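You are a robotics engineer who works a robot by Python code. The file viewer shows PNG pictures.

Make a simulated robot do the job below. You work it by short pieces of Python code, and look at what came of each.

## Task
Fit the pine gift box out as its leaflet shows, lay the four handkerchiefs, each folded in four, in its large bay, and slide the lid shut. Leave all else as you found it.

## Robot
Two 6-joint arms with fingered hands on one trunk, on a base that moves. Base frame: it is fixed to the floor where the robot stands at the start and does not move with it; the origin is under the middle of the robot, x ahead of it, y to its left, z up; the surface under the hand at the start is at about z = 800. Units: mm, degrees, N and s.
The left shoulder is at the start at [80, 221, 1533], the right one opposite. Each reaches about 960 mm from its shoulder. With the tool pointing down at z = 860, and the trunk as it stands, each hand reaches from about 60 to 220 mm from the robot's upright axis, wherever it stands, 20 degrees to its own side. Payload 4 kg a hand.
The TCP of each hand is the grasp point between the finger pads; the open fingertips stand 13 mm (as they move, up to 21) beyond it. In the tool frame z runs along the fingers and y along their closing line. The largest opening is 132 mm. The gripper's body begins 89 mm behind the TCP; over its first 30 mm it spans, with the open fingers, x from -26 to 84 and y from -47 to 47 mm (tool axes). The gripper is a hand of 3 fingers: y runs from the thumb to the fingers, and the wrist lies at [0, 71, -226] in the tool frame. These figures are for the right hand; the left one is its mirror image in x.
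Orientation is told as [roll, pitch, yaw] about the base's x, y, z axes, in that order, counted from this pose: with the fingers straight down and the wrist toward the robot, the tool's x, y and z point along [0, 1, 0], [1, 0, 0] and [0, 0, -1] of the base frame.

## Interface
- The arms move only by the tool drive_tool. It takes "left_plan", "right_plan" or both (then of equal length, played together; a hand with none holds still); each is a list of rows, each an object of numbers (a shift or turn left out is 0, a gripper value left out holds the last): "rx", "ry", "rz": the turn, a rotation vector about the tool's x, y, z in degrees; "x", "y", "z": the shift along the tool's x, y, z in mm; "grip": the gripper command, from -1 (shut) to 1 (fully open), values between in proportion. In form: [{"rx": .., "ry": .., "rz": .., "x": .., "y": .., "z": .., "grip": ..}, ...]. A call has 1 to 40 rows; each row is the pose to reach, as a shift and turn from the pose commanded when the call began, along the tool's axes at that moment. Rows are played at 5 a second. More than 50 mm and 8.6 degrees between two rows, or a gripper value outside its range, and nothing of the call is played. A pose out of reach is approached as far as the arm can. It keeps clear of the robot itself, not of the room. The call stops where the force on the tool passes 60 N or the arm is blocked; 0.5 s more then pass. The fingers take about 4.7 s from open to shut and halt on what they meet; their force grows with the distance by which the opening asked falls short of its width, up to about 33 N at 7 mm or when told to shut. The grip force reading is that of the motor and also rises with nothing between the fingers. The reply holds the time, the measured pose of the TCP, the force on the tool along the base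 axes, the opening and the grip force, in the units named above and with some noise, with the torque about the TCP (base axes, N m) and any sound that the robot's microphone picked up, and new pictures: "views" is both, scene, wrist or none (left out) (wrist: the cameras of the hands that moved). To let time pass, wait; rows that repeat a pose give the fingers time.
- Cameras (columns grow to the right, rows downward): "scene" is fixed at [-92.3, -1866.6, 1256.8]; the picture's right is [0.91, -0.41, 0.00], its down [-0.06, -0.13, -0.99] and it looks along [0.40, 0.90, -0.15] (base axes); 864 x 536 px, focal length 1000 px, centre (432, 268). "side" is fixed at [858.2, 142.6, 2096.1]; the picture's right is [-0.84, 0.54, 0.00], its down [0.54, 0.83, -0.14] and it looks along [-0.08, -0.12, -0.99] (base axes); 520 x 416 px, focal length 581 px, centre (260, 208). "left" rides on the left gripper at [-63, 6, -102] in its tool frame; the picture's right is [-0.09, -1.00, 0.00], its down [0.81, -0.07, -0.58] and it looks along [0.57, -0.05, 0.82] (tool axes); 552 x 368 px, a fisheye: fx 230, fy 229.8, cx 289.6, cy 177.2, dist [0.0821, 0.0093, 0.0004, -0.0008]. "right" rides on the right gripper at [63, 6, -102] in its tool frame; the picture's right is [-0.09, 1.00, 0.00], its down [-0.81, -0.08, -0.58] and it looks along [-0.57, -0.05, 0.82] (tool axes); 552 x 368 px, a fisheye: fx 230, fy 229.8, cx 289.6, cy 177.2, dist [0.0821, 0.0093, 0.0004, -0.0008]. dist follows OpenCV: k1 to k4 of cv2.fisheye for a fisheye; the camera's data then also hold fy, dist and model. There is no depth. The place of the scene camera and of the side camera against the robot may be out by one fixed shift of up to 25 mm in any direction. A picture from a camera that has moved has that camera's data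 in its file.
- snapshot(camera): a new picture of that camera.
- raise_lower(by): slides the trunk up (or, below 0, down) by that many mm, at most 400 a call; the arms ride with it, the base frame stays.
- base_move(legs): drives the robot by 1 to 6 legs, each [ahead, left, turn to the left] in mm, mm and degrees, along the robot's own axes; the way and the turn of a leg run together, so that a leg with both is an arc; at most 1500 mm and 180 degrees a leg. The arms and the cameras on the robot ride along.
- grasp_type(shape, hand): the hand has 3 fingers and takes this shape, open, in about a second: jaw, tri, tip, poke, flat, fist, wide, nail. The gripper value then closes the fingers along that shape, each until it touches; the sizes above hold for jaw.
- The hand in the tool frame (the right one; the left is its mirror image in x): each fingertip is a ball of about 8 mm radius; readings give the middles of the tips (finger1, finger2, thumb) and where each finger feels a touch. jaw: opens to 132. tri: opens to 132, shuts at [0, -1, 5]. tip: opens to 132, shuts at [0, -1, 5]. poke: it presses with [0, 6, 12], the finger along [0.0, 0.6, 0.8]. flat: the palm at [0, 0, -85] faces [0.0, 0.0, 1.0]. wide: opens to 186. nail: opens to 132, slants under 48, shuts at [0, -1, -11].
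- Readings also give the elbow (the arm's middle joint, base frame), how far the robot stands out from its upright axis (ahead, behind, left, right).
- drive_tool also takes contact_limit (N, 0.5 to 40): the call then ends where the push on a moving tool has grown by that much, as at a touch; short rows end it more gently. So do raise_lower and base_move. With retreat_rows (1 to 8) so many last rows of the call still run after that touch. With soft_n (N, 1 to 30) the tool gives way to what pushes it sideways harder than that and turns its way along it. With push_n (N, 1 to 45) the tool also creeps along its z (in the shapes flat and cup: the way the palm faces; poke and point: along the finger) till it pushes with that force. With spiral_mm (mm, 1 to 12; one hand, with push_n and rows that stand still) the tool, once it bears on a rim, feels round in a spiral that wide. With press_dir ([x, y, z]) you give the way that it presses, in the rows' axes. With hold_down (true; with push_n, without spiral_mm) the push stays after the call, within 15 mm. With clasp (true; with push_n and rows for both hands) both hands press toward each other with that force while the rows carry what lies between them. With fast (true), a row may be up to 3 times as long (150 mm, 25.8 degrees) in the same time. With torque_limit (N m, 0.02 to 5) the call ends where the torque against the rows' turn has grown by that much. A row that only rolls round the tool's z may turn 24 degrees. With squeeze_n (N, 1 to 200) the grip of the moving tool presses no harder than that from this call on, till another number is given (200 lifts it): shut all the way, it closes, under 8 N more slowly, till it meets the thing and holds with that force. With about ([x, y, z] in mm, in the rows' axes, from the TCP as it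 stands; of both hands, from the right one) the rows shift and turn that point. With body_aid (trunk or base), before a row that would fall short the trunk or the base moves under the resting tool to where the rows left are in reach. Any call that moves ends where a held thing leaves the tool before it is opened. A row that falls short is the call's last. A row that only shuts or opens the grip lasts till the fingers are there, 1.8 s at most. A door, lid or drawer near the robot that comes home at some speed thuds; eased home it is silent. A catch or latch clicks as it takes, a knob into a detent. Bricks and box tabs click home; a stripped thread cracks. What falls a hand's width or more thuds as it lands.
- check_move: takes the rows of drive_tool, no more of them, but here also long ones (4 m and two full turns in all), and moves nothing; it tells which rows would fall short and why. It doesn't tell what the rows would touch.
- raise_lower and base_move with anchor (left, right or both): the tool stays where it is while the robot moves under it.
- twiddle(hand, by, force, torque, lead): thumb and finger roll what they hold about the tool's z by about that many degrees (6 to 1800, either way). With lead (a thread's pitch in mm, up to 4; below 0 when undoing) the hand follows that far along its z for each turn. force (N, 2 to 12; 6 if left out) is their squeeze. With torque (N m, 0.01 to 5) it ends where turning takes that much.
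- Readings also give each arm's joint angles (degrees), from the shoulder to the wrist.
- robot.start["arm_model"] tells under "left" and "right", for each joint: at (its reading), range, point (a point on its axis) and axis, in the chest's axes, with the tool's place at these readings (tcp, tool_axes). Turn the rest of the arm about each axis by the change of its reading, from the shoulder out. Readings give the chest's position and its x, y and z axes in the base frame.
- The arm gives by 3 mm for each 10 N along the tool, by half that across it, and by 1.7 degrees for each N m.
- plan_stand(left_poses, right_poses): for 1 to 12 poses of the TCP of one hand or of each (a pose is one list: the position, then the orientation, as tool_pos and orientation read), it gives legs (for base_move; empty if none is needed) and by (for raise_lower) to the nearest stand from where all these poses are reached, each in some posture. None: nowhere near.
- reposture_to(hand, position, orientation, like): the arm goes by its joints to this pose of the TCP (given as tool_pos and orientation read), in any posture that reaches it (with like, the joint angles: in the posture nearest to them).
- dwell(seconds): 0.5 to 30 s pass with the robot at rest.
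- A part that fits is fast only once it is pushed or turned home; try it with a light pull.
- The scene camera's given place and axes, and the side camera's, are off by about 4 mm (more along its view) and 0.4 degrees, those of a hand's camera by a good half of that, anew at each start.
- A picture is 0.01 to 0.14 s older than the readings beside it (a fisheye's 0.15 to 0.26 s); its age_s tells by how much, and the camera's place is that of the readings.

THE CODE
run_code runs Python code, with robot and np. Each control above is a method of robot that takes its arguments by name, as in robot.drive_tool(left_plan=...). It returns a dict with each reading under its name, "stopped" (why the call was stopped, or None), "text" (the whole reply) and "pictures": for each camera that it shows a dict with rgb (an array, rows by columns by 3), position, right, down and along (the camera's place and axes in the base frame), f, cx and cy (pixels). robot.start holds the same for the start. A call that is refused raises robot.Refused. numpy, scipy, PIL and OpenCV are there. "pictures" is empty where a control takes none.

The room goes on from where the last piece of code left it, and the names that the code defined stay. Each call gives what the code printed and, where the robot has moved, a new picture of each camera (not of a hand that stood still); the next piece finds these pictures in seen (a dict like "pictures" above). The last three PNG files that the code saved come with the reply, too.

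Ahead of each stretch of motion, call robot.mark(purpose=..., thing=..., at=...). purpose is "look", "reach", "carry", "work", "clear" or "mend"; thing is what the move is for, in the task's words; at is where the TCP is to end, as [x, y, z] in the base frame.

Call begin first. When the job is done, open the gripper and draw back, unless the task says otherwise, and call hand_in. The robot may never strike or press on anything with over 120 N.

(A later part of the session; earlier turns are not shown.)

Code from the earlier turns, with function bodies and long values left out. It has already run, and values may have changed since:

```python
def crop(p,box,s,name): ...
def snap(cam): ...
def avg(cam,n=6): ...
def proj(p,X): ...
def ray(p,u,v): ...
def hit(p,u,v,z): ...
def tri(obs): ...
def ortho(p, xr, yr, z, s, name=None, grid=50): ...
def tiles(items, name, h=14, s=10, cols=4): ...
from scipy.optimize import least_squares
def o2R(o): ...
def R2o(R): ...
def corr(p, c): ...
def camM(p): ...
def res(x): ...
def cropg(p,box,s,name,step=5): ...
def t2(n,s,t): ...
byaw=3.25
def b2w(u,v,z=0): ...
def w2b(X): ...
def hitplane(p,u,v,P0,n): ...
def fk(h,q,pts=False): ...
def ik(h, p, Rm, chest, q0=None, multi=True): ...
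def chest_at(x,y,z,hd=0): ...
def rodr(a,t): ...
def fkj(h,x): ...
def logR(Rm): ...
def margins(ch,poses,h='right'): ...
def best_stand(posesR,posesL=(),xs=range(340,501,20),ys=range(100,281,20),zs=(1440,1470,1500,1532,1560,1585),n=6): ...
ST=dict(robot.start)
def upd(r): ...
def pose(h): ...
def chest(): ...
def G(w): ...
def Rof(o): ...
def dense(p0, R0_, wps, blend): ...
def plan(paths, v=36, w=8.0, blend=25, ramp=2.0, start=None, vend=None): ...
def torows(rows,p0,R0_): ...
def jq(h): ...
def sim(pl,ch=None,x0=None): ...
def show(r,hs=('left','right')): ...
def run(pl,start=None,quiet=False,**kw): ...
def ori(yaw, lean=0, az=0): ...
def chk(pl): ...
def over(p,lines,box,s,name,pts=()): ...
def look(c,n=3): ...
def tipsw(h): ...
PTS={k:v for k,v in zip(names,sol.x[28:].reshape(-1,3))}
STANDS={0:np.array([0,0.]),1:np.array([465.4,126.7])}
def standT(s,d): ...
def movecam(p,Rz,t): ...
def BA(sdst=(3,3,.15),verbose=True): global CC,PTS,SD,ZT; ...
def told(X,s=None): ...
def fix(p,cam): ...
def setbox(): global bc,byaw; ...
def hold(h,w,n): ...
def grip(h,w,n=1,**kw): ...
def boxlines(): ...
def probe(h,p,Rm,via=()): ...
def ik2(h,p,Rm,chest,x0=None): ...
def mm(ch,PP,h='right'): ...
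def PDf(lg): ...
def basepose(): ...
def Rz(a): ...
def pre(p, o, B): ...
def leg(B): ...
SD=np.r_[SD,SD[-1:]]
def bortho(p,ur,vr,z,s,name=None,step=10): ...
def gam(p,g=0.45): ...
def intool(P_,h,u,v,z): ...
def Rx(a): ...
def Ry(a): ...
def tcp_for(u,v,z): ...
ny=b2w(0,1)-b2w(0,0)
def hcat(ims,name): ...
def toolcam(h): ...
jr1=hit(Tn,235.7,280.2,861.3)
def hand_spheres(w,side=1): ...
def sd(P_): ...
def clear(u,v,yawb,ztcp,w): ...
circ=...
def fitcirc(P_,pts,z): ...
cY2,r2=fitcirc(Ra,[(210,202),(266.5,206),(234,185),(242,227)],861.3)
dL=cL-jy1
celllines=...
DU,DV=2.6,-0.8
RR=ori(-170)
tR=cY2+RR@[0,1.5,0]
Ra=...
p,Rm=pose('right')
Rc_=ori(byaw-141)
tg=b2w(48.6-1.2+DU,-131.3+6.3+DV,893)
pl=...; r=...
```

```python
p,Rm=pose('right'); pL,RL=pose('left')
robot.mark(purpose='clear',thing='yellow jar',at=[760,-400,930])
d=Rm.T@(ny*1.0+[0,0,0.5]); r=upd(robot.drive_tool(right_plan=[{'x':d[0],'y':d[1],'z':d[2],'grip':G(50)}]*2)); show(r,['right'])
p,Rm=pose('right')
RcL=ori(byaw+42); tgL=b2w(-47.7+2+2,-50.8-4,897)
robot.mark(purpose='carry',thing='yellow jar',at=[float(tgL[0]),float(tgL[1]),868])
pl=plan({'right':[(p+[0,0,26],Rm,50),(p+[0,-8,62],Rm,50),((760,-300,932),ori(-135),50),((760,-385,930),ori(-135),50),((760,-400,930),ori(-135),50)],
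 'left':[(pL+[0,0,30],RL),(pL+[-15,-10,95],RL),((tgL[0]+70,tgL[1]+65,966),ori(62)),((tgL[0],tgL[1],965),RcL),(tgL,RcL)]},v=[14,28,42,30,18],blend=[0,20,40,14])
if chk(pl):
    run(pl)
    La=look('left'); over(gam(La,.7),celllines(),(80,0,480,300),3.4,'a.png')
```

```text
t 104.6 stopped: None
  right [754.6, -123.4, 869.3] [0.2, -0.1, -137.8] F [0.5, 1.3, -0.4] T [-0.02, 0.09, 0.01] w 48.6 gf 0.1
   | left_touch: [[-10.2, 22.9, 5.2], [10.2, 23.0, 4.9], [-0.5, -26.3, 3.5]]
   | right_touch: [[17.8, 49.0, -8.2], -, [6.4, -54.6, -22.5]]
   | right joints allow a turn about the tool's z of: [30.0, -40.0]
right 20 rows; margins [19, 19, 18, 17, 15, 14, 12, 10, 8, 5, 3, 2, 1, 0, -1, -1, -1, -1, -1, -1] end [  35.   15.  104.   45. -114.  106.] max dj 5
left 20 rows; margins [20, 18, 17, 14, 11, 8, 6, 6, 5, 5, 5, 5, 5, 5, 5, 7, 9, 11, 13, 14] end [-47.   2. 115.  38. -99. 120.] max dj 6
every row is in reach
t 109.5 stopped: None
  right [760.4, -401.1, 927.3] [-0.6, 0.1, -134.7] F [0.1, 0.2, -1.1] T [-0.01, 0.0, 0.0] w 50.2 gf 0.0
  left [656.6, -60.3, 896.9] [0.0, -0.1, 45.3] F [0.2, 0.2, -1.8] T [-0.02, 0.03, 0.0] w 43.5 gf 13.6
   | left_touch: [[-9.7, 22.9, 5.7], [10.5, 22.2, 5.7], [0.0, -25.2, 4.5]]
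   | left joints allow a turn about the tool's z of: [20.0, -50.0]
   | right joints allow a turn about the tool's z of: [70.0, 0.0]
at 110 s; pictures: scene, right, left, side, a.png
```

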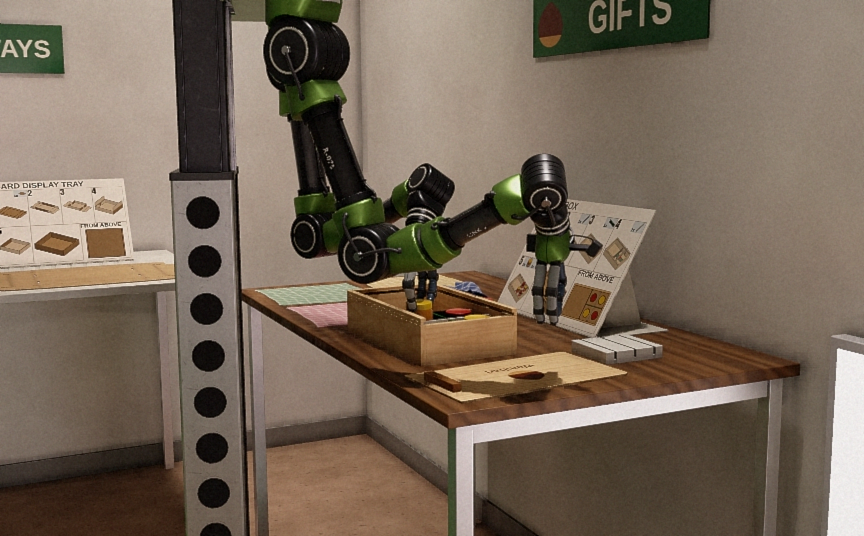

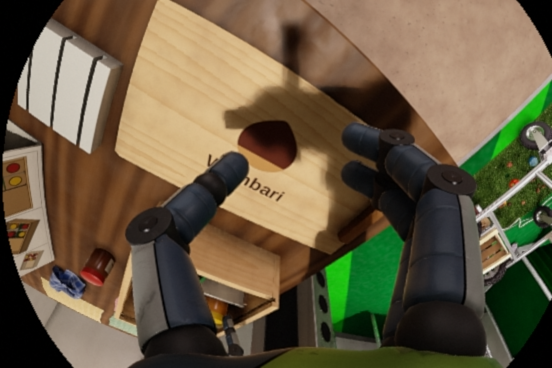

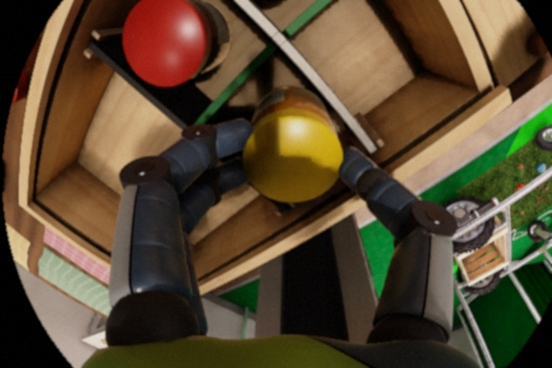

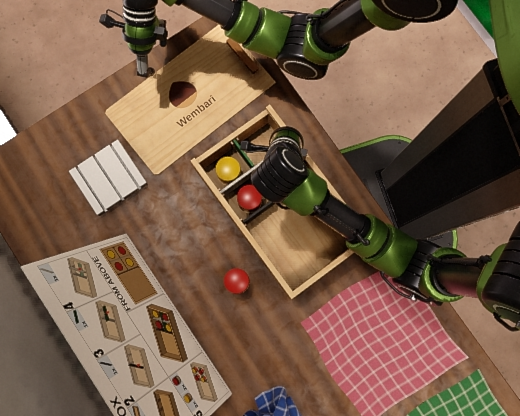

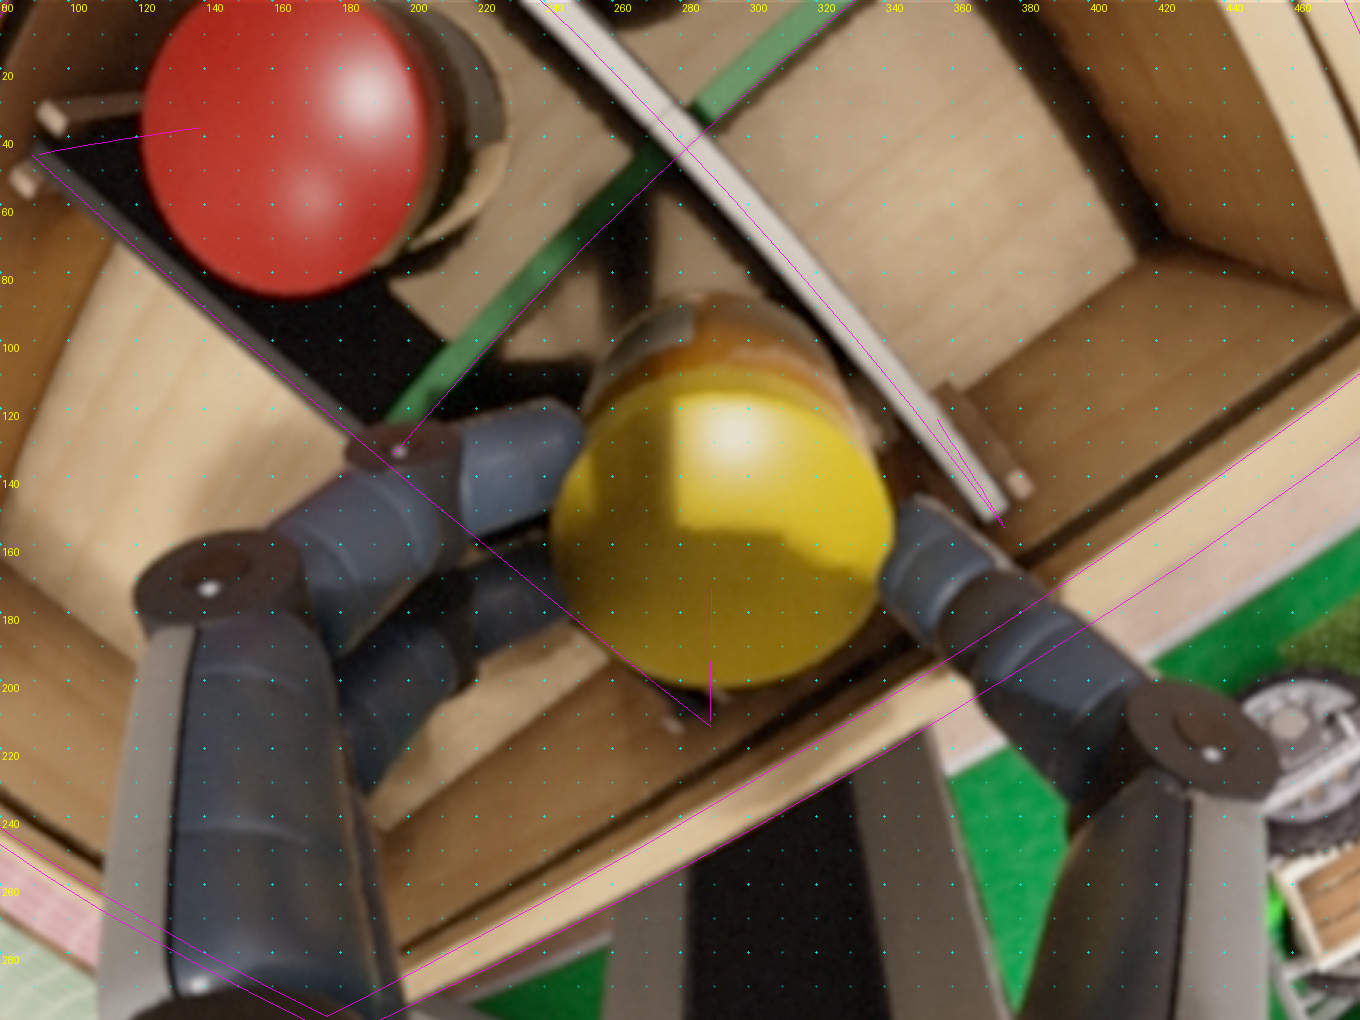

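```python
tg=b2w(-43.2,-54.8,861)
pl=plan({'left':[(tg+[0,0,28],RcL),(tg,RcL)]},v=[5,3.5],ramp=1,blend=0); r=run(pl,contact_limit=4.5)
p,Rm=pose('left'); print(w2b(p))
if p[2]<872:
    robot.mark(purpose='clear',thing='yellow jar',at=[p[0],p[1],920])
    grip('left',50.5,1)
    RLf=ori(70); cR1=jr1+dL; tL=cR1+RLf@[0,1.8,0]; tL[2]=860.5
    robot.mark(purpose='reach',thing='red jar',at=list(tL))
    pl=plan({'left':[(p+[0,0,24],Rm,50.5),(p+[4,3,58],Rm,66),(tL+[-25,-15,62],RLf,66),(tL+[0,0,30],RLf,66),(tL,RLf,66)]},v=[14,28,44,25,14],blend=[0,16,25,10])
    if chk(pl):
        run(pl); La=look('left'); over(La,circ(cR1),(200,80,400,240),4,'a.png')
```

```text
t 112.2 stopped: stopped in row 11 (left hand): the force on the tool changed by as much as was asked; the commanded pose now lies on the row's line, as far along as the tool got
  left [656.9, -57.7, 867.5] [0.0, -0.1, 45.3] F [-0.1, -0.4, -0.3] T [-0.03, 0.01, 0.0] w 44.2 gf 14.4
   | left_touch: [[-10.5, 22.7, 4.6], [9.6, 22.8, 4.4], [0.1, -25.8, 4.2]]
   | left joints allow a turn about the tool's z of: [30.0, -50.0]
   | stopped in row 11 (left hand): the force on the tool changed by as much as was asked; the commanded pose now lies on the row's line, as far along as the tool got
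[-43.17 -53.39 867.5 ]
t 113.2 stopped: None
  left [656.7, -58.2, 866.9] [0.0, -0.1, 45.3] F [0.3, 0.4, 0.3] T [0.01, 0.01, 0.0] w 49.3 gf 0.1
   | left_mean force: [0.37, 0.45, 0.48]
   | right_mean force: [0.62, 0.29, -0.83]
   | left joints allow a turn about the tool's z of: [30.0, -50.0]
left 14 rows; margins [17, 16, 13, 9, 8, 7, 6, 5, 5, 6, 7, 9, 10, 11] end [  -9.    4.  106.   41. -102.  106.] max dj 7
every row is in reach
t 116.5 stopped: None
  left [871.9, 92.2, 859.9] [0.1, 0.1, 69.9] F [0.1, 0.2, 0.4] T [-0.01, 0.01, 0.0] w 65.3 gf 0.1
   | left joints allow a turn about the tool's z of: [20.0, -70.0]
at 117 s; pictures: scene, left, side, a.png
```

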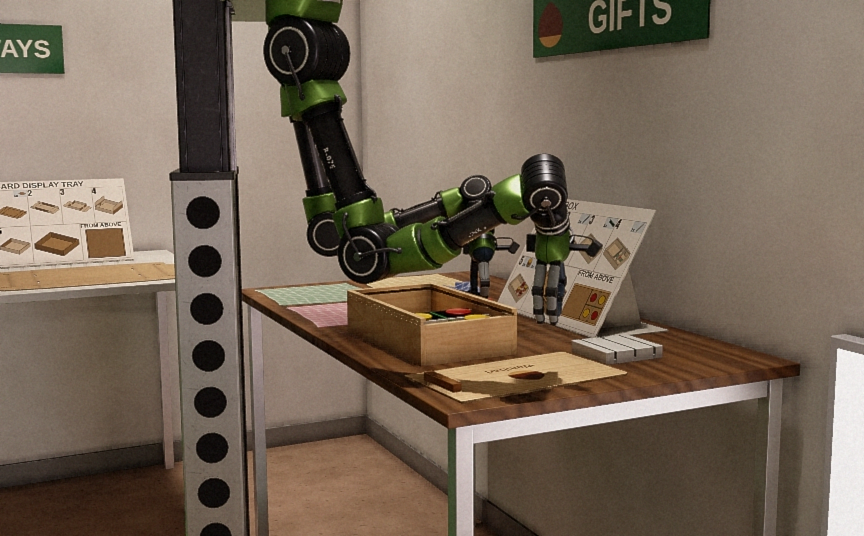

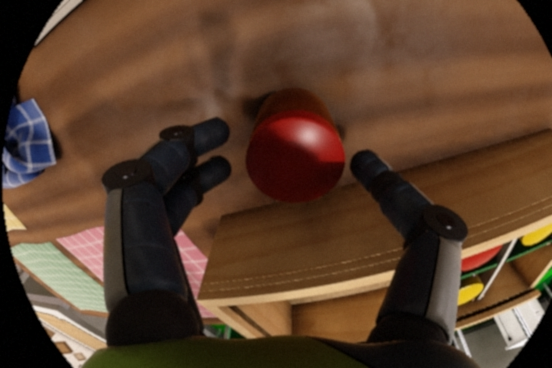

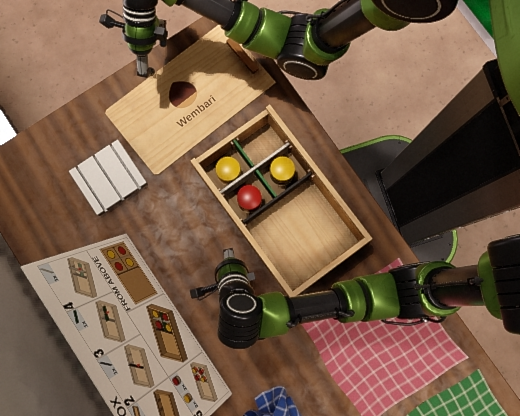

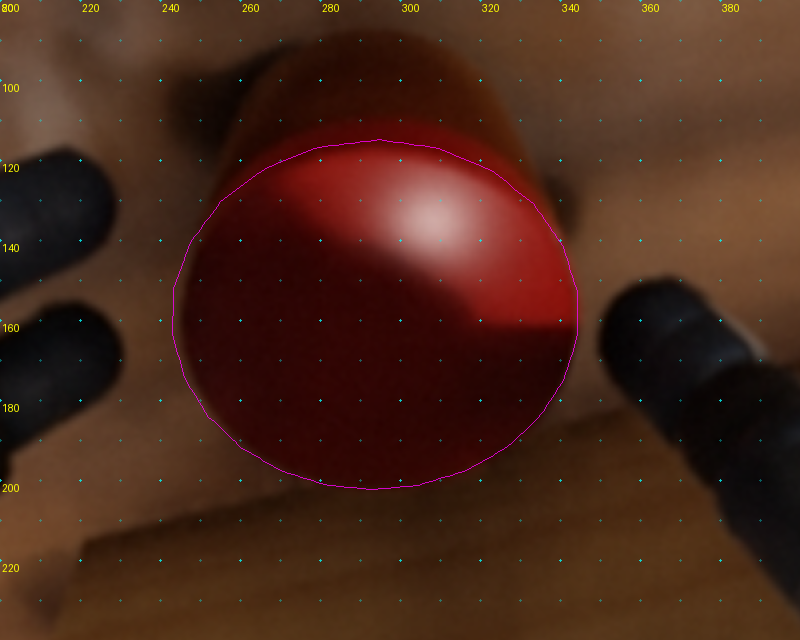

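```python
r=upd(robot.drive_tool(left_plan=[{'y':-1.2,'grip':G(60)},{'y':-1.2,'grip':-1}],squeeze_n=14)); show(r,['left'])
p,Rm=pose('left')
RcL=ori(byaw+39); tg=b2w(-47.7+2+2.5,-131.3-2.2,893)
robot.mark(purpose='carry',thing='red jar',at=[float(tg[0]),float(tg[1]),868])
pl=plan({'left':[(p+[0,0,60],Rm),(p+[-20,-20,103],ori(68)),((tg[0]+60,tg[1]+60,964),ori(48)),((tg[0],tg[1],963),RcL),(tg,RcL)]},v=[22,30,42,30,18],blend=[15,20,40,14])
if chk(pl) and ST['left_grip_width']>40:
    run(pl)
    pl=plan({'left':[(tg-[0,0,31],RcL)]},v=3.5,ramp=1); r=run(pl,contact_limit=4.5); print(w2b(pose('left')[0]))
```

```text
t 118.2 stopped: None
  left [870.9, 90.8, 860.4] [0.1, 0.1, 69.9] F [-0.1, -0.4, 0.1] T [0.0, 0.02, 0.0] w 44.8 gf 14.2
   | left_touch: [[-9.3, 24.4, 5.4], [9.7, 25.1, 6.3], [-0.3, -24.2, 4.1]]
   | left joints allow a turn about the tool's z of: [20.0, -60.0]
left 18 rows; margins [10, 8, 5, 3, 0, -1, 0, 1, 3, 4, 5, 6, 8, 10, 12, 15, 16, 17] end [-51.  12. 101.  38. -96. 119.] max dj 6
every row is in reach
t 122.2 stopped: None
  left [662.6, -138.6, 892.8] [0.2, 0.1, 42.6] F [0.1, 0.0, -1.6] T [0.01, 0.0, 0.0] w 44.8 gf 14.0
   | left_touch: [[-9.2, 23.6, 4.7], [10.5, 25.4, 5.9], [-0.1, -24.6, 3.4]]
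   | left joints allow a turn about the tool's z of: [30.0, -50.0]
t 124.8 stopped: stopped in row 10 (left hand): the force on the tool changed by as much as was asked; the commanded pose now lies on the row's line, as far along as the tool got
  left [662.2, -138.5, 867.7] [-0.2, -0.1, 42.1] F [-0.4, 0.1, 0.7] T [0.01, -0.02, -0.01] w 44.8 gf 13.4
   | left_touch: [[-9.2, 23.4, 4.8], [9.7, 24.5, 4.9], [-0.3, -25.0, 3.9]]
   | left joints allow a turn about the tool's z of: [30.0, -50.0]
   | stopped in row 10 (left hand): the force on the tool changed by as much as was asked; the commanded pose now lies on the row's line, as far along as the tool got
[ -42.56 -134.37  867.7 ]
at 125 s; pictures: scene, left, side
```

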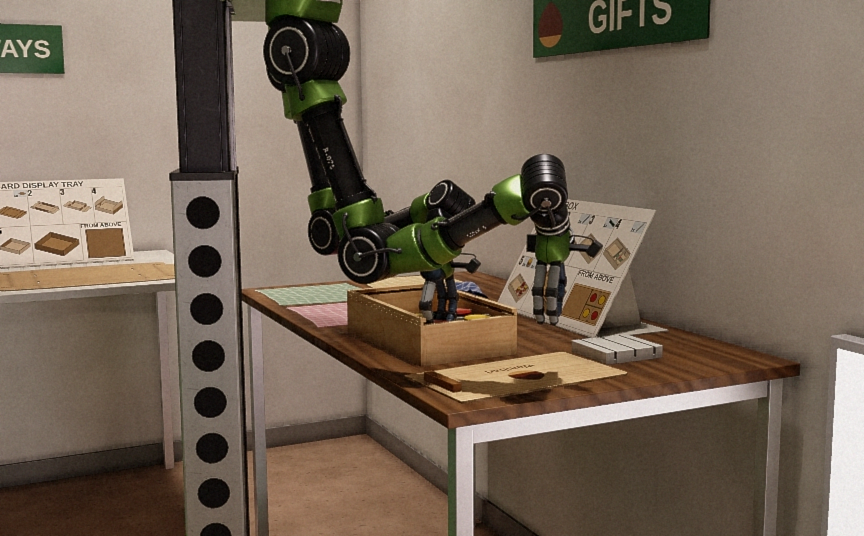

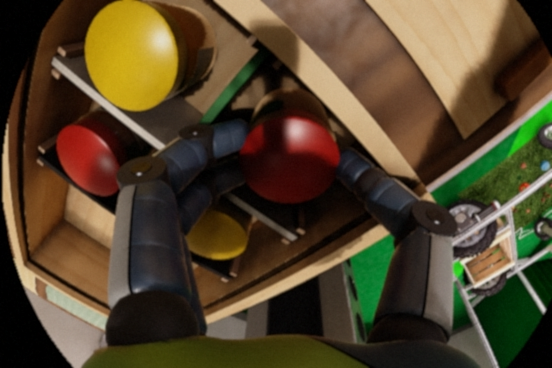

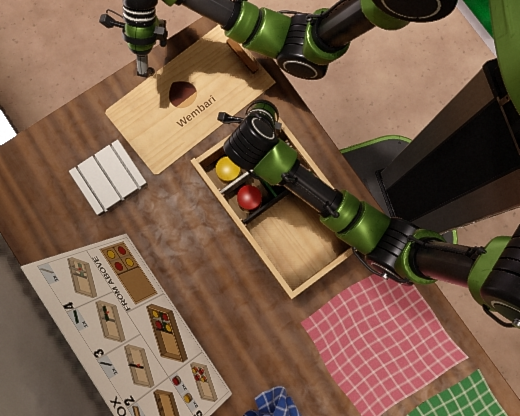

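```python
for bz in(1585,1550):
  print('chest',bz)
  for z,lean in((812,0),(880,10),(950,15),(950,25),(950,35),(1035,35),(1035,45)):
    print(z,lean,' | '.join(' '.join('%4d'%max(-99,ik2('right',[82+d*np.cos(np.radians(az)),-221+d*np.sin(np.radians(az)),z],ori(0,lean,0),chest_at(0,0,bz))[1]) for d in(250,300,350,400,450,500,550)) for az in(0,18,40)))
S_=look('scene',3); cropg(S_,(225,280,300,536),3,'a.png')
print(hitplane(S_,248,330,np.array([0,790,0]),np.array([0,1.,0])),hitplane(S_,260,330,np.array([0,790,0]),np.array([0,1.,0])))
print('right leg',hitplane(S_,447,450,np.array([545,0,0]),np.array([1.,0,0])),hitplane(S_,457,450,np.array([545,0,0]),np.array([1.,0,0])),hitplane(S_,473,450,np.array([0,-462,0]),np.array([0,1.,0])))
```

```text
chest 1585
812 0    6    7   11    8  -99  -99  -99 |    7    8   12   14  -99  -99  -99 |   11   12   15   23  -99  -99  -99
880 10    3    2    3    5    8   17  -99 |    4    3    4    6   10   18  -99 |    8    8    8   10   14   21  -99
950 15   -3   -4   -4   -3   -1    2    8 |   -1   -3   -3   -2    0    3    9 |    2    1    1    2    4    7   13
950 25    5    6    5    5    6    9   13 |    6    7    6    6    7   10   14 |    8   11   10   10   11   13   18
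950 35    0    7   15   17   17   18   21 |    1    9   16   17   17   19   22 |    4   11   19   18   19   21   24
1035 35   -1    5    3    3    3    4    7 |    0    6    4    3    3    5    7 |    3    6    5    4    5    7    9
1035 45   -7    0    9   16   15   16   17 |   -5    3   11   15   15   15   17 |    0    8   14   13   14   15   17
chest 1550
812 0    0    0    3    8  -99  -99  -99 |    1    1    4    9  -99  -99  -99 |    5    6    8   12   13  -99  -99
880 10   -2   -3   -3   -1    1    7  -99 |   -1   -2   -1    0    2    8  -99 |    3    2    3    4    7   12   14
950 15   -8  -10  -10   -9   -7   -3    1 |   -7   -8   -9   -8   -6   -2    2 |   -2   -3   -4   -3   -1    1    6
950 25    3    1    0    0    1    3    7 |    4    2    0    0    2    4    8 |    7    5    4    4    5    7   11
950 35    0    7   12   11   11   12   15 |    0    8   12   11   12   13   16 |    3   11   13   13   13   15   18
1035 35    0    0   -2   -2   -2    0    1 |    1    0   -1   -2   -2    0    2 |    3    0    0   -1    0    1    4
1035 45   -7    1    9   10    9   10   12 |   -5    3   11    9    9   10   12 |    0    8    8    7    8    9   12
[507.69 790.   689.9 ] [540.94 790.   686.86]
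right leg [ 545.   -432.23  721.57] [ 545.   -470.68  733.46] [ 577.76 -462.    726.1 ]
at 125 s; pictures: a.png
```

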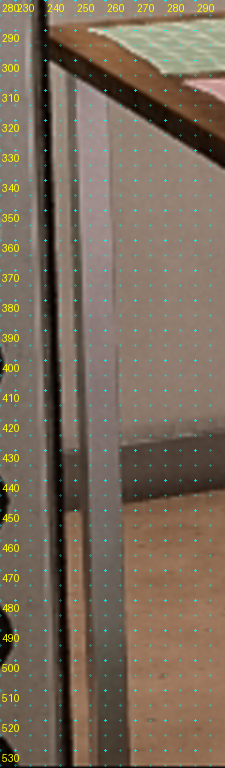

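```python
def leg(B):
    b=basepose(); th=B[2]-b[2]; d=Rz(-(b[2]+th/2))@np.r_[B[0]-b[0],B[1]-b[1],0]
    k=1 if abs(th)<1e-3 else np.radians(th/2)/np.sin(np.radians(th/2)); return [float(d[0]*k),float(d[1]*k),float(th)]
p,Rm=pose('left')
robot.mark(purpose='clear',thing='red jar',at=[p[0],p[1],p[2]+207])
grip('left',51,1)
print(ST['trunk travel left (down, up)'])
r=upd(robot.raise_lower(by=float(ST['trunk travel left (down, up)'][1]-2))); show(r); print(ST['chest position'])
robot.mark(purpose='reach',thing='pink handkerchief',at=[670,268,812])
r=upd(robot.base_move(legs=[leg([285,485,0])])); show(r); print(basepose(),ST['chest position'])
```

```text
t 125.6 stopped: None
  left [661.5, -137.6, 867.4] [-0.3, -0.1, 42.1] F [0.1, 0.0, 0.7] T [0.01, 0.0, -0.01] w 49.3 gf 0.1
   | left_mean force: [0.04, -0.21, 0.8]
   | right_mean force: [0.53, 0.27, -0.2]
   | left joints allow a turn about the tool's z of: [30.0, -50.0]
[-630.0, 210.0]
t 128.7 stopped: None
  left [662.2, -138.1, 1074.9] [-0.2, -0.1, 42.1] F [0.3, 0.3, -0.6] T [-0.05, 0.06, -0.02] w 51.2 gf 0.1
  right [760.4, -401.1, 1134.5] [-0.6, 0.1, -134.7] F [0.3, -0.2, -0.2] T [0.03, 0.04, -0.01] w 50.2 gf 0.1
[404.8, 124.7, 1584.9]
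t 132.0 stopped: None
  left [605.3, 295.7, 1075.3] [-0.2, -0.1, 57.2] F [0.0, 0.1, 0.3] T [0.0, 0.01, 0.0] w 51.2 gf 0.0
  right [768.6, 67.2, 1134.8] [-0.6, 0.1, -119.7] F [0.6, 0.9, 0.6] T [-0.16, 0.11, 0.0] w 50.2 gf 0.0
[282.5 485.2  -0.2] [288.5, 482.5, 1584.9]
at 132 s; pictures: scene, right, left, side
```

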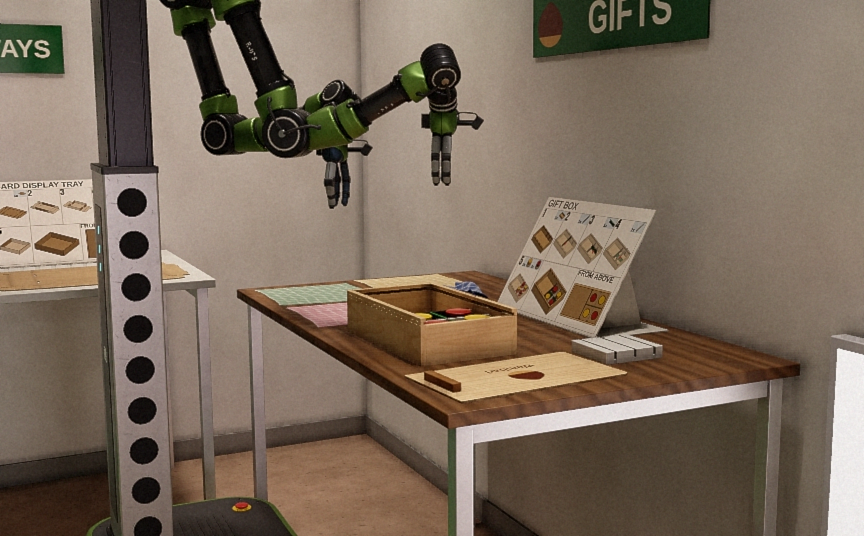

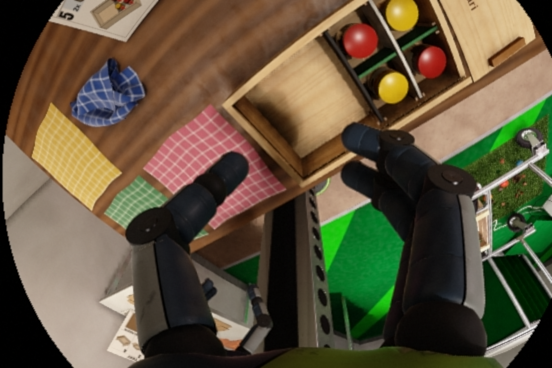

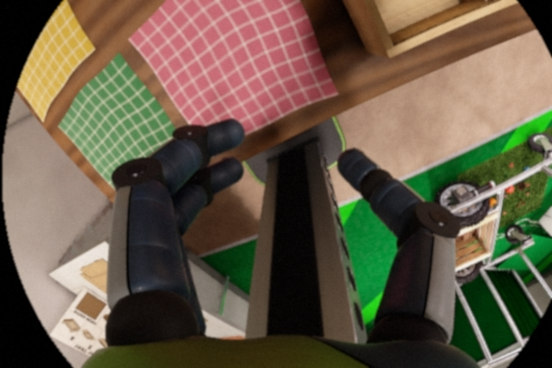

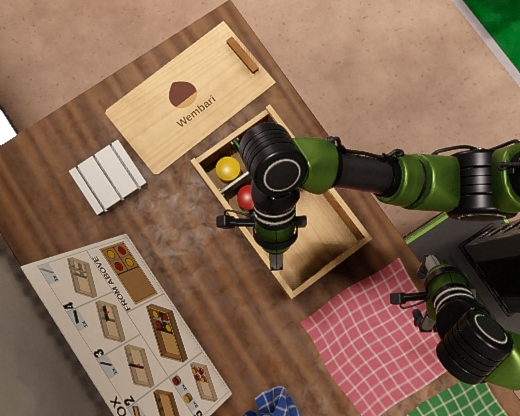

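```python
STANDS[3]=basepose()[:2]; SD=np.r_[SD,SD[-1:]]; CUR=3
Rb_=avg('right',4); Lb_=avg('left',5); Rb=fix(Rb_,'right'); Lb=fix(Lb_,'left')
it=[(k+' R',Rb_,*proj(Rb,told(PTS[k]))) for k in('boxFL','boxNL','boxNR','pinkNR','pinkFR','lidNR')]
it+=[(k+' L',Lb_,*proj(Lb,told(PTS[k]))) for k in('pinkNR','boxNL','tabNL')]
tiles(it,'a.png',cols=5)
ortho(Rb,(480,1200),(150,880),801,1.5,'b.png'); ortho(Lb,(480,1200),(150,880),801,1.5,'c.png')
```

```text
at 132 s; pictures: a.png, b.png, c.png
```

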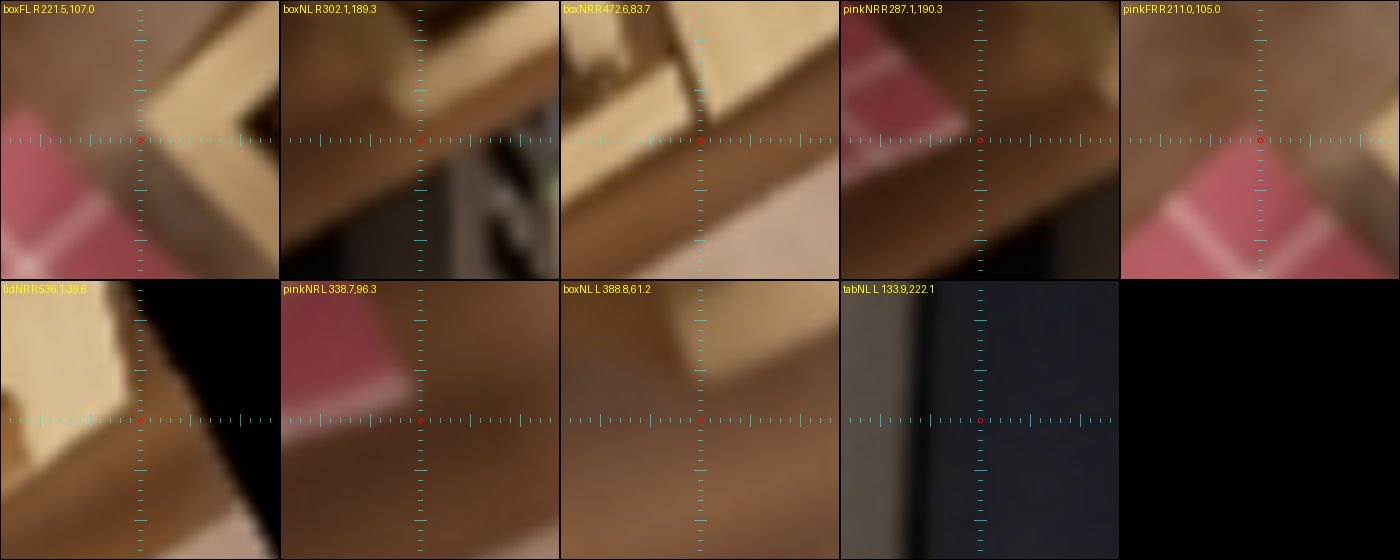

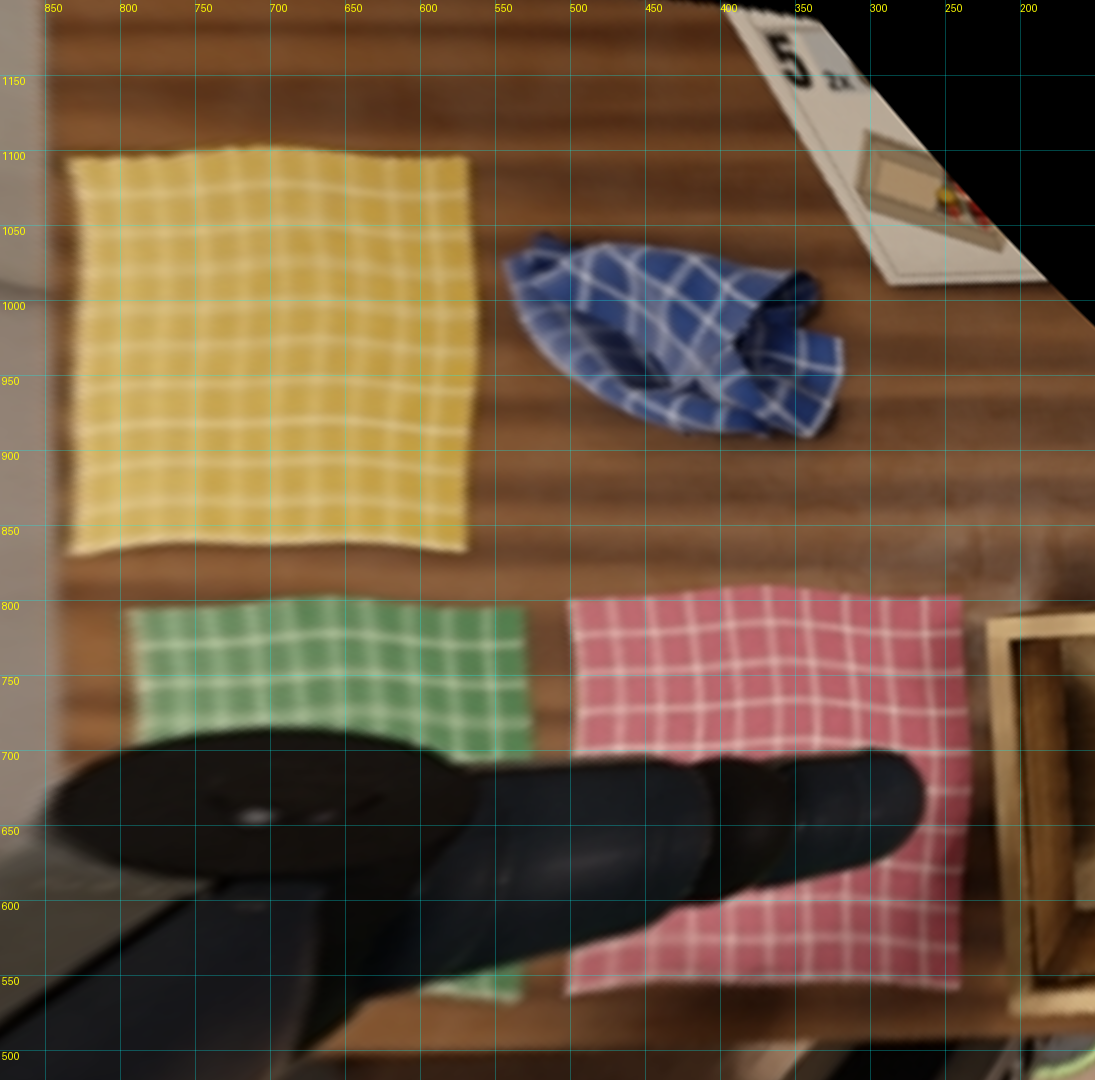

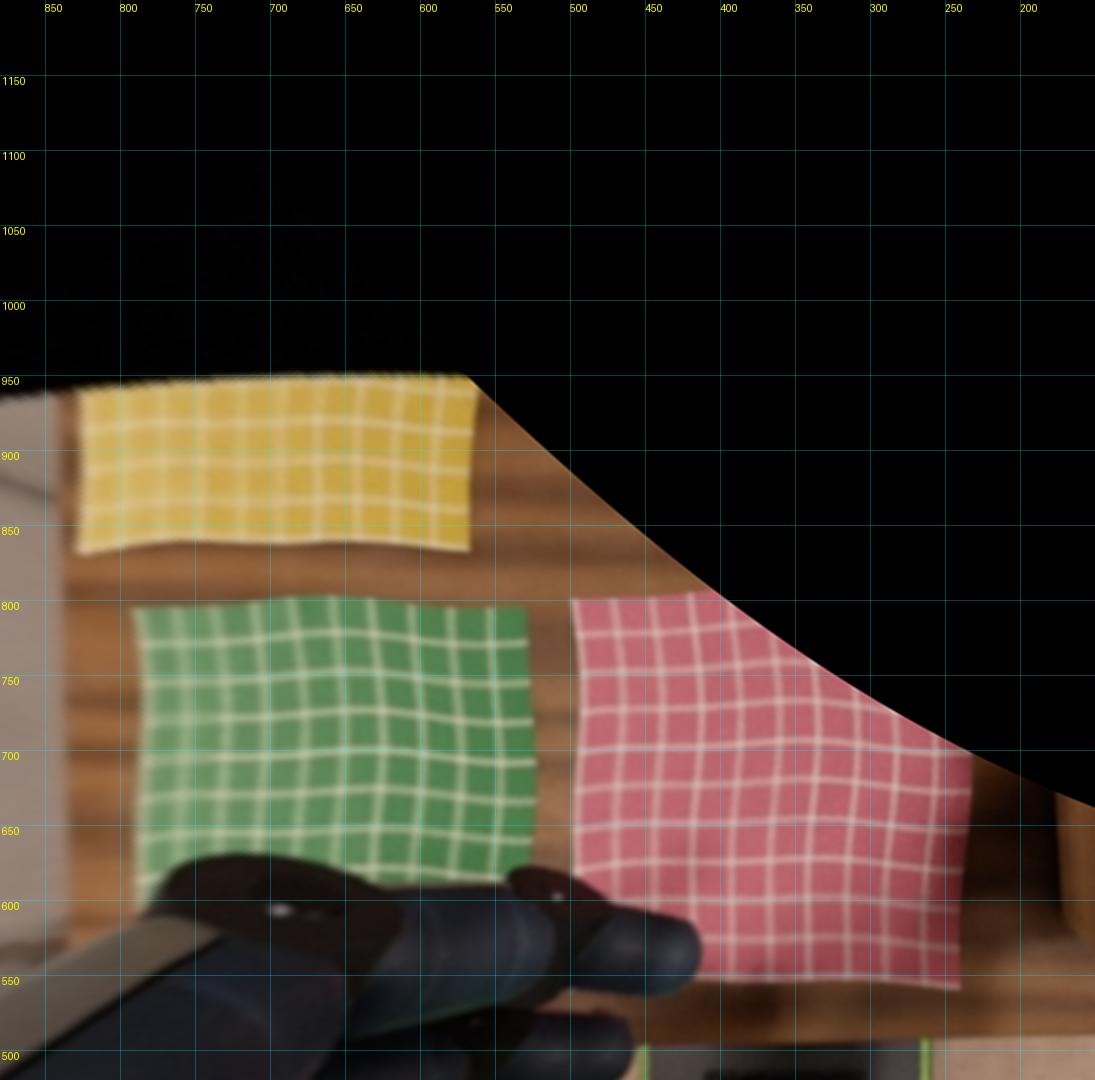

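```python
def register(lst,stand):
    def f(d):
        Rz_,t=standT(stand,d); return np.concatenate([proj(movecam(P_,Rz_,t),PTS[k])-uv for P_,k,uv in lst]+[[(d[2]-SD[stand][2])/.5]])
    r=least_squares(f,SD[stand]); SD[stand]=r.x; print('stand',r.x,r.fun.round(1)); setbox()
register([(Rb,'boxFL',(221.8,105.2)),(Rb,'boxNL',(300.6,187)),(Rb,'boxNR',(471.8,82.3)),(Rb,'pinkNR',(286,188.7)),(Rb,'pinkFR',(210,103.2)),(Rb,'lidNR',(535,38)),(Lb,'pinkNR',(338,93.3)),(Lb,'boxNL',(388.2,58.2))],3)
W0=50
pR=np.array([672,262,821.]); pLf=np.array([672,470,821.])
pl=plan({'right':[((735,175,1010),ori(-85,14,0),W0),((690,250,900),ori(-28,18,0),W0),(pR+[2,0,22],ori(0,4,0),W0),(pR,ori(0),W0)],
 'left':[((640,390,975),ori(40,20,0),W0),((668,455,890),ori(12,16,0),W0),(pLf+[0,0,22],ori(0,4,0),W0),(pLf,ori(0),W0)]},v=[42,40,30,14],blend=[45,30,8])
if chk(pl): run(pl)
```

```text
stand [-2.17 -0.21  0.13] [-1.5 -0.5  0.5  0.8  0.7 -0.4  0.2  0.4 -0.  -0.1  1.1  0.4 -0.   0.7 -0.  -0.2  0.2]
box [700.46  -2.64] 3.205416844471558 3.466540467245001 3.1183756368804105 210.32861348526333 361.53636333137683
right 20 rows; margins [-2, -1, 1, 2, 4, 6, 5, 4, 4, 5, 5, 7, 8, 7, 6, 5, 4, 5, 6, 6] end [   0.    6.   60.   -0. -107.   -0.] max dj 9
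left 20 rows; margins [20, 20, 21, 23, 25, 27, 26, 24, 22, 21, 19, 18, 18, 16, 15, 14, 13, 14, 16, 17] end [-32.  20.  40.  20. -96.  27.] max dj 8
every row is in reach
t 136.6 stopped: None
  right [671.8, 263.5, 821.8] [0.1, -0.2, -0.1] F [0.9, -0.2, 0.1] T [0.03, 0.13, 0.03] w 50.2 gf 0.1
  left [671.3, 471.2, 821.6] [-0.1, -0.2, 0.0] F [0.3, 0.1, 0.1] T [-0.01, 0.05, 0.01] w 51.2 gf 0.0
   | left joints allow a turn about the tool's z of: [210.0, -140.0]
   | right joints allow a turn about the tool's z of: [170.0, -170.0]
at 137 s; pictures: scene, right, left, side
```

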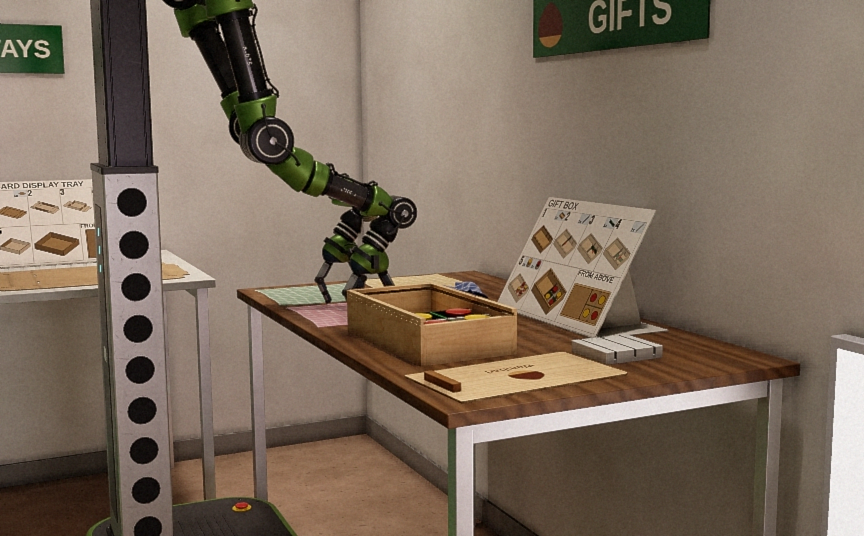

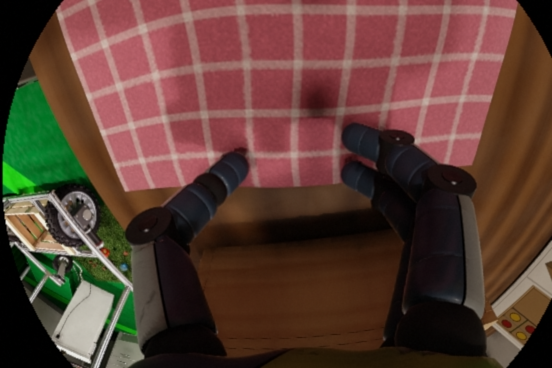

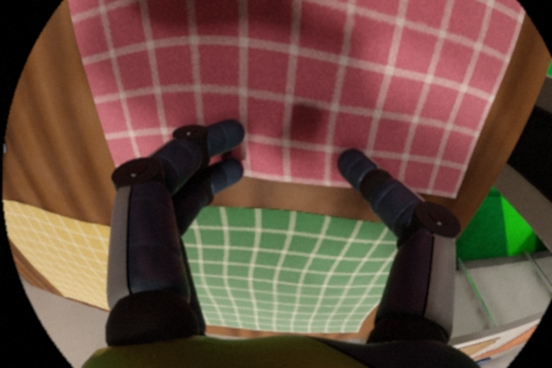

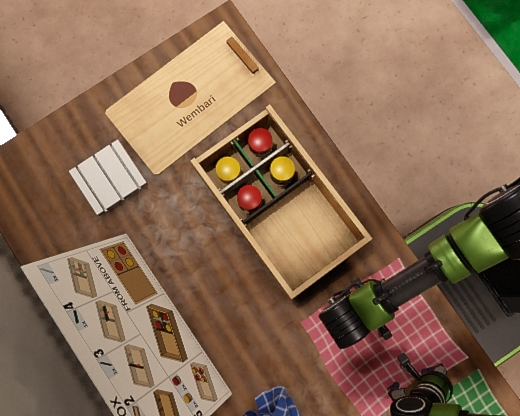

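```python
Rb=look('right'); Lb=look('left')
hcat([ortho(Lb,(520,830),(380,540),801.5,2.6),ortho(Rb,(520,830),(200,360),801.5,2.6)],'a.png')
robot.mark(purpose='work',thing='pink handkerchief',at=[672,262,814])
rows=[{'rx':0}]*5
r=upd(robot.drive_tool(right_plan=rows,left_plan=rows,push_n=4)); show(r); print(ST['right_fingertips'],ST['left_fingertips'])
```

```text
t 138.1 stopped: None
  left [672.2, 470.3, 815.0] [-0.1, -0.2, 0.0] F [0.5, 0.1, 0.0] T [-0.01, 0.08, 0.0] w 51.2 gf 0.1
  right [671.8, 262.9, 815.8] [0.1, -0.2, -0.1] F [0.3, 0.0, -0.5] T [0.0, 0.07, 0.0] w 50.2 gf 0.1
   | left_mean force: [0.31, 0.17, -0.04]
   | right_mean force: [0.39, 0.0, -0.13]
   | left joints allow a turn about the tool's z of: [210.0, -140.0]
   | right joints allow a turn about the tool's z of: [170.0, -170.0]
[[12.5, 33.0, 5.1], [-12.2, 32.9, 5.6], [0.0, -34.1, 3.8]] [[-11.6, 32.6, 5.4], [11.6, 32.5, 5.1], [0.1, -34.8, 3.8]]
at 138 s; pictures: scene, right, left, side, a.png
```

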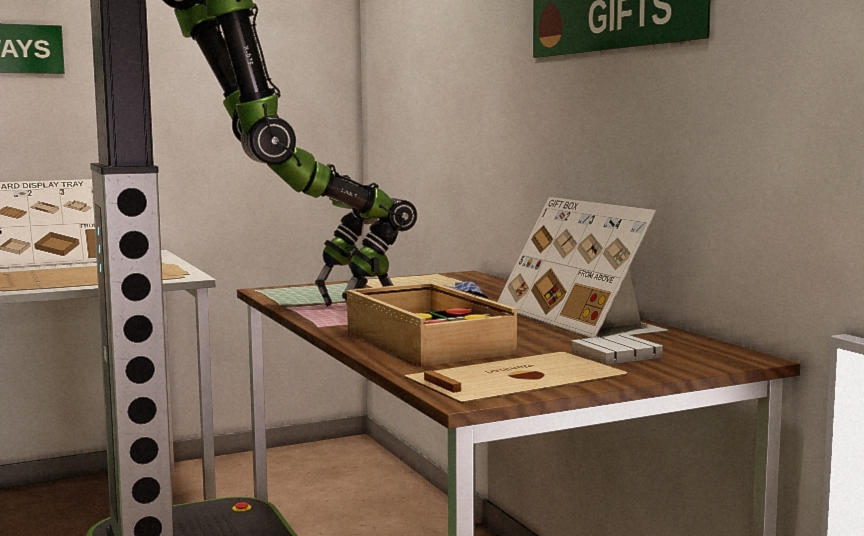

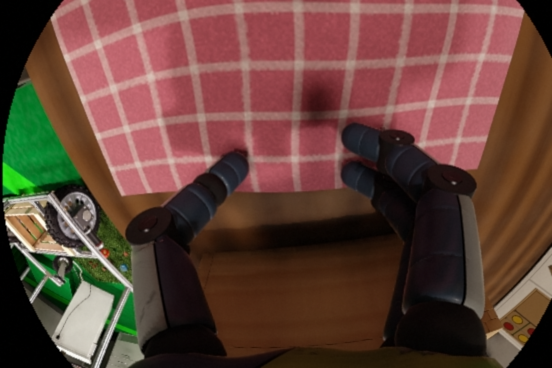

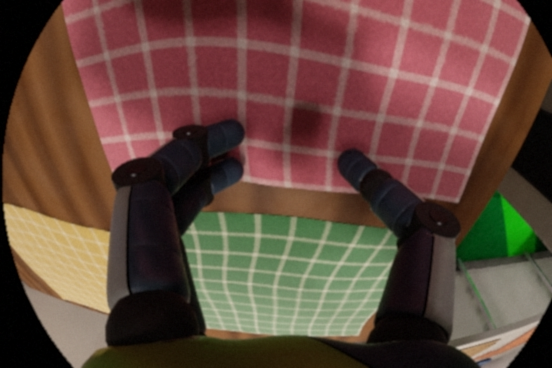

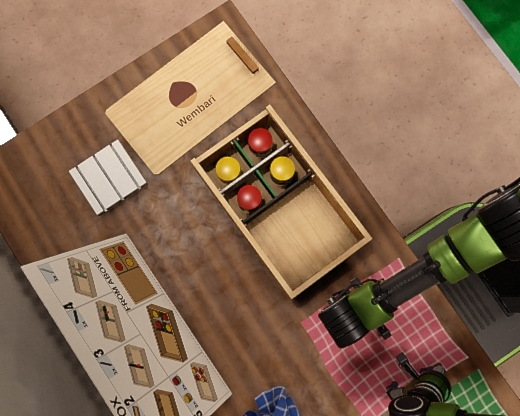

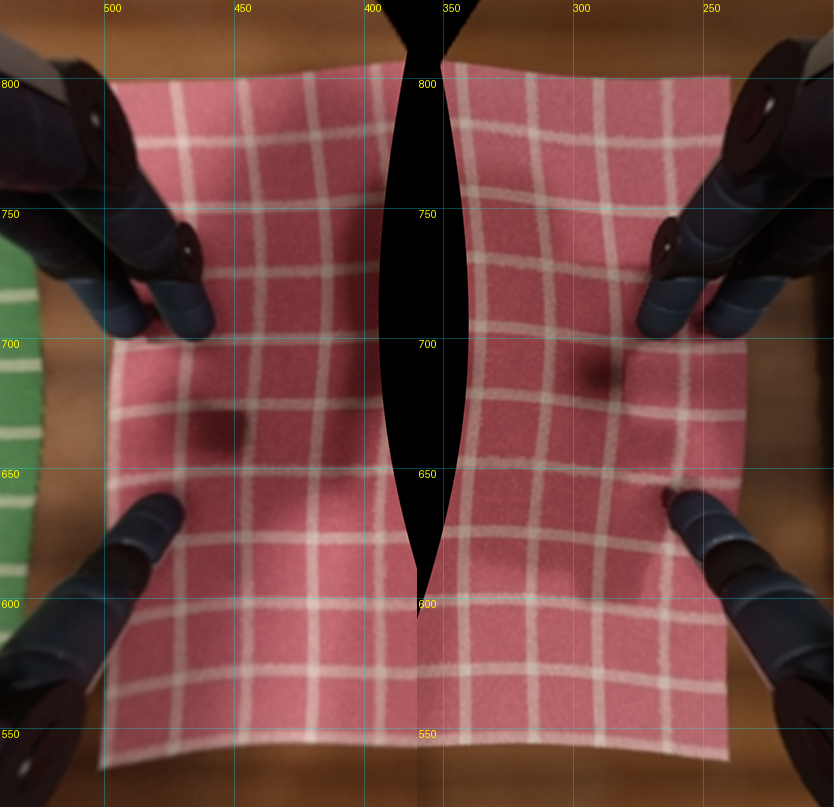

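```python
rows=[{'rx':0}]*5
r=upd(robot.drive_tool(right_plan=rows,left_plan=rows,push_n=4)); show(r)
if min(r['left_wrist_force'][2],r['right_wrist_force'][2])>2:
    rows=[{'grip':-1}]*2
    r=upd(robot.drive_tool(right_plan=rows,left_plan=rows,push_n=4,squeeze_n=14)); show(r)
```

```text
t 139.4 stopped: None
  left [672.4, 470.8, 814.8] [-0.1, -0.2, 0.0] F [0.5, 1.0, 4.9] T [-0.02, 0.05, -0.01] w 49.6 gf 0.1
  right [672.4, 263.2, 814.5] [0.0, -0.1, -0.1] F [-0.7, -1.0, 5.7] T [-0.06, 0.14, 0.04] w 49.9 gf 0.1
   | left_mean force: [0.56, 0.57, 4.12]
   | right_mean force: [-0.33, -0.33, 3.12]
   | left joints allow a turn about the tool's z of: [210.0, -140.0]
   | right joints allow a turn about the tool's z of: [170.0, -170.0]
t 143.8 stopped: None
  left [672.3, 470.6, 815.5] [-0.2, -0.2, 0.0] F [1.0, -2.0, 2.4] T [-0.04, 0.05, 0.01] w 0.0 gf 14.4
  right [671.9, 263.4, 814.5] [0.2, -0.2, -0.1] F [0.5, 1.4, 4.7] T [0.02, 0.16, 0.01] w 0.0 gf 14.0
   | left_mean force: [1.24, -1.11, 4.24]
   | right_mean force: [0.7, 1.12, 4.42]
   | left joints allow a turn about the tool's z of: [210.0, -140.0]
   | right joints allow a turn about the tool's z of: [170.0, -170.0]
at 144 s; pictures: scene, right, left, side
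```

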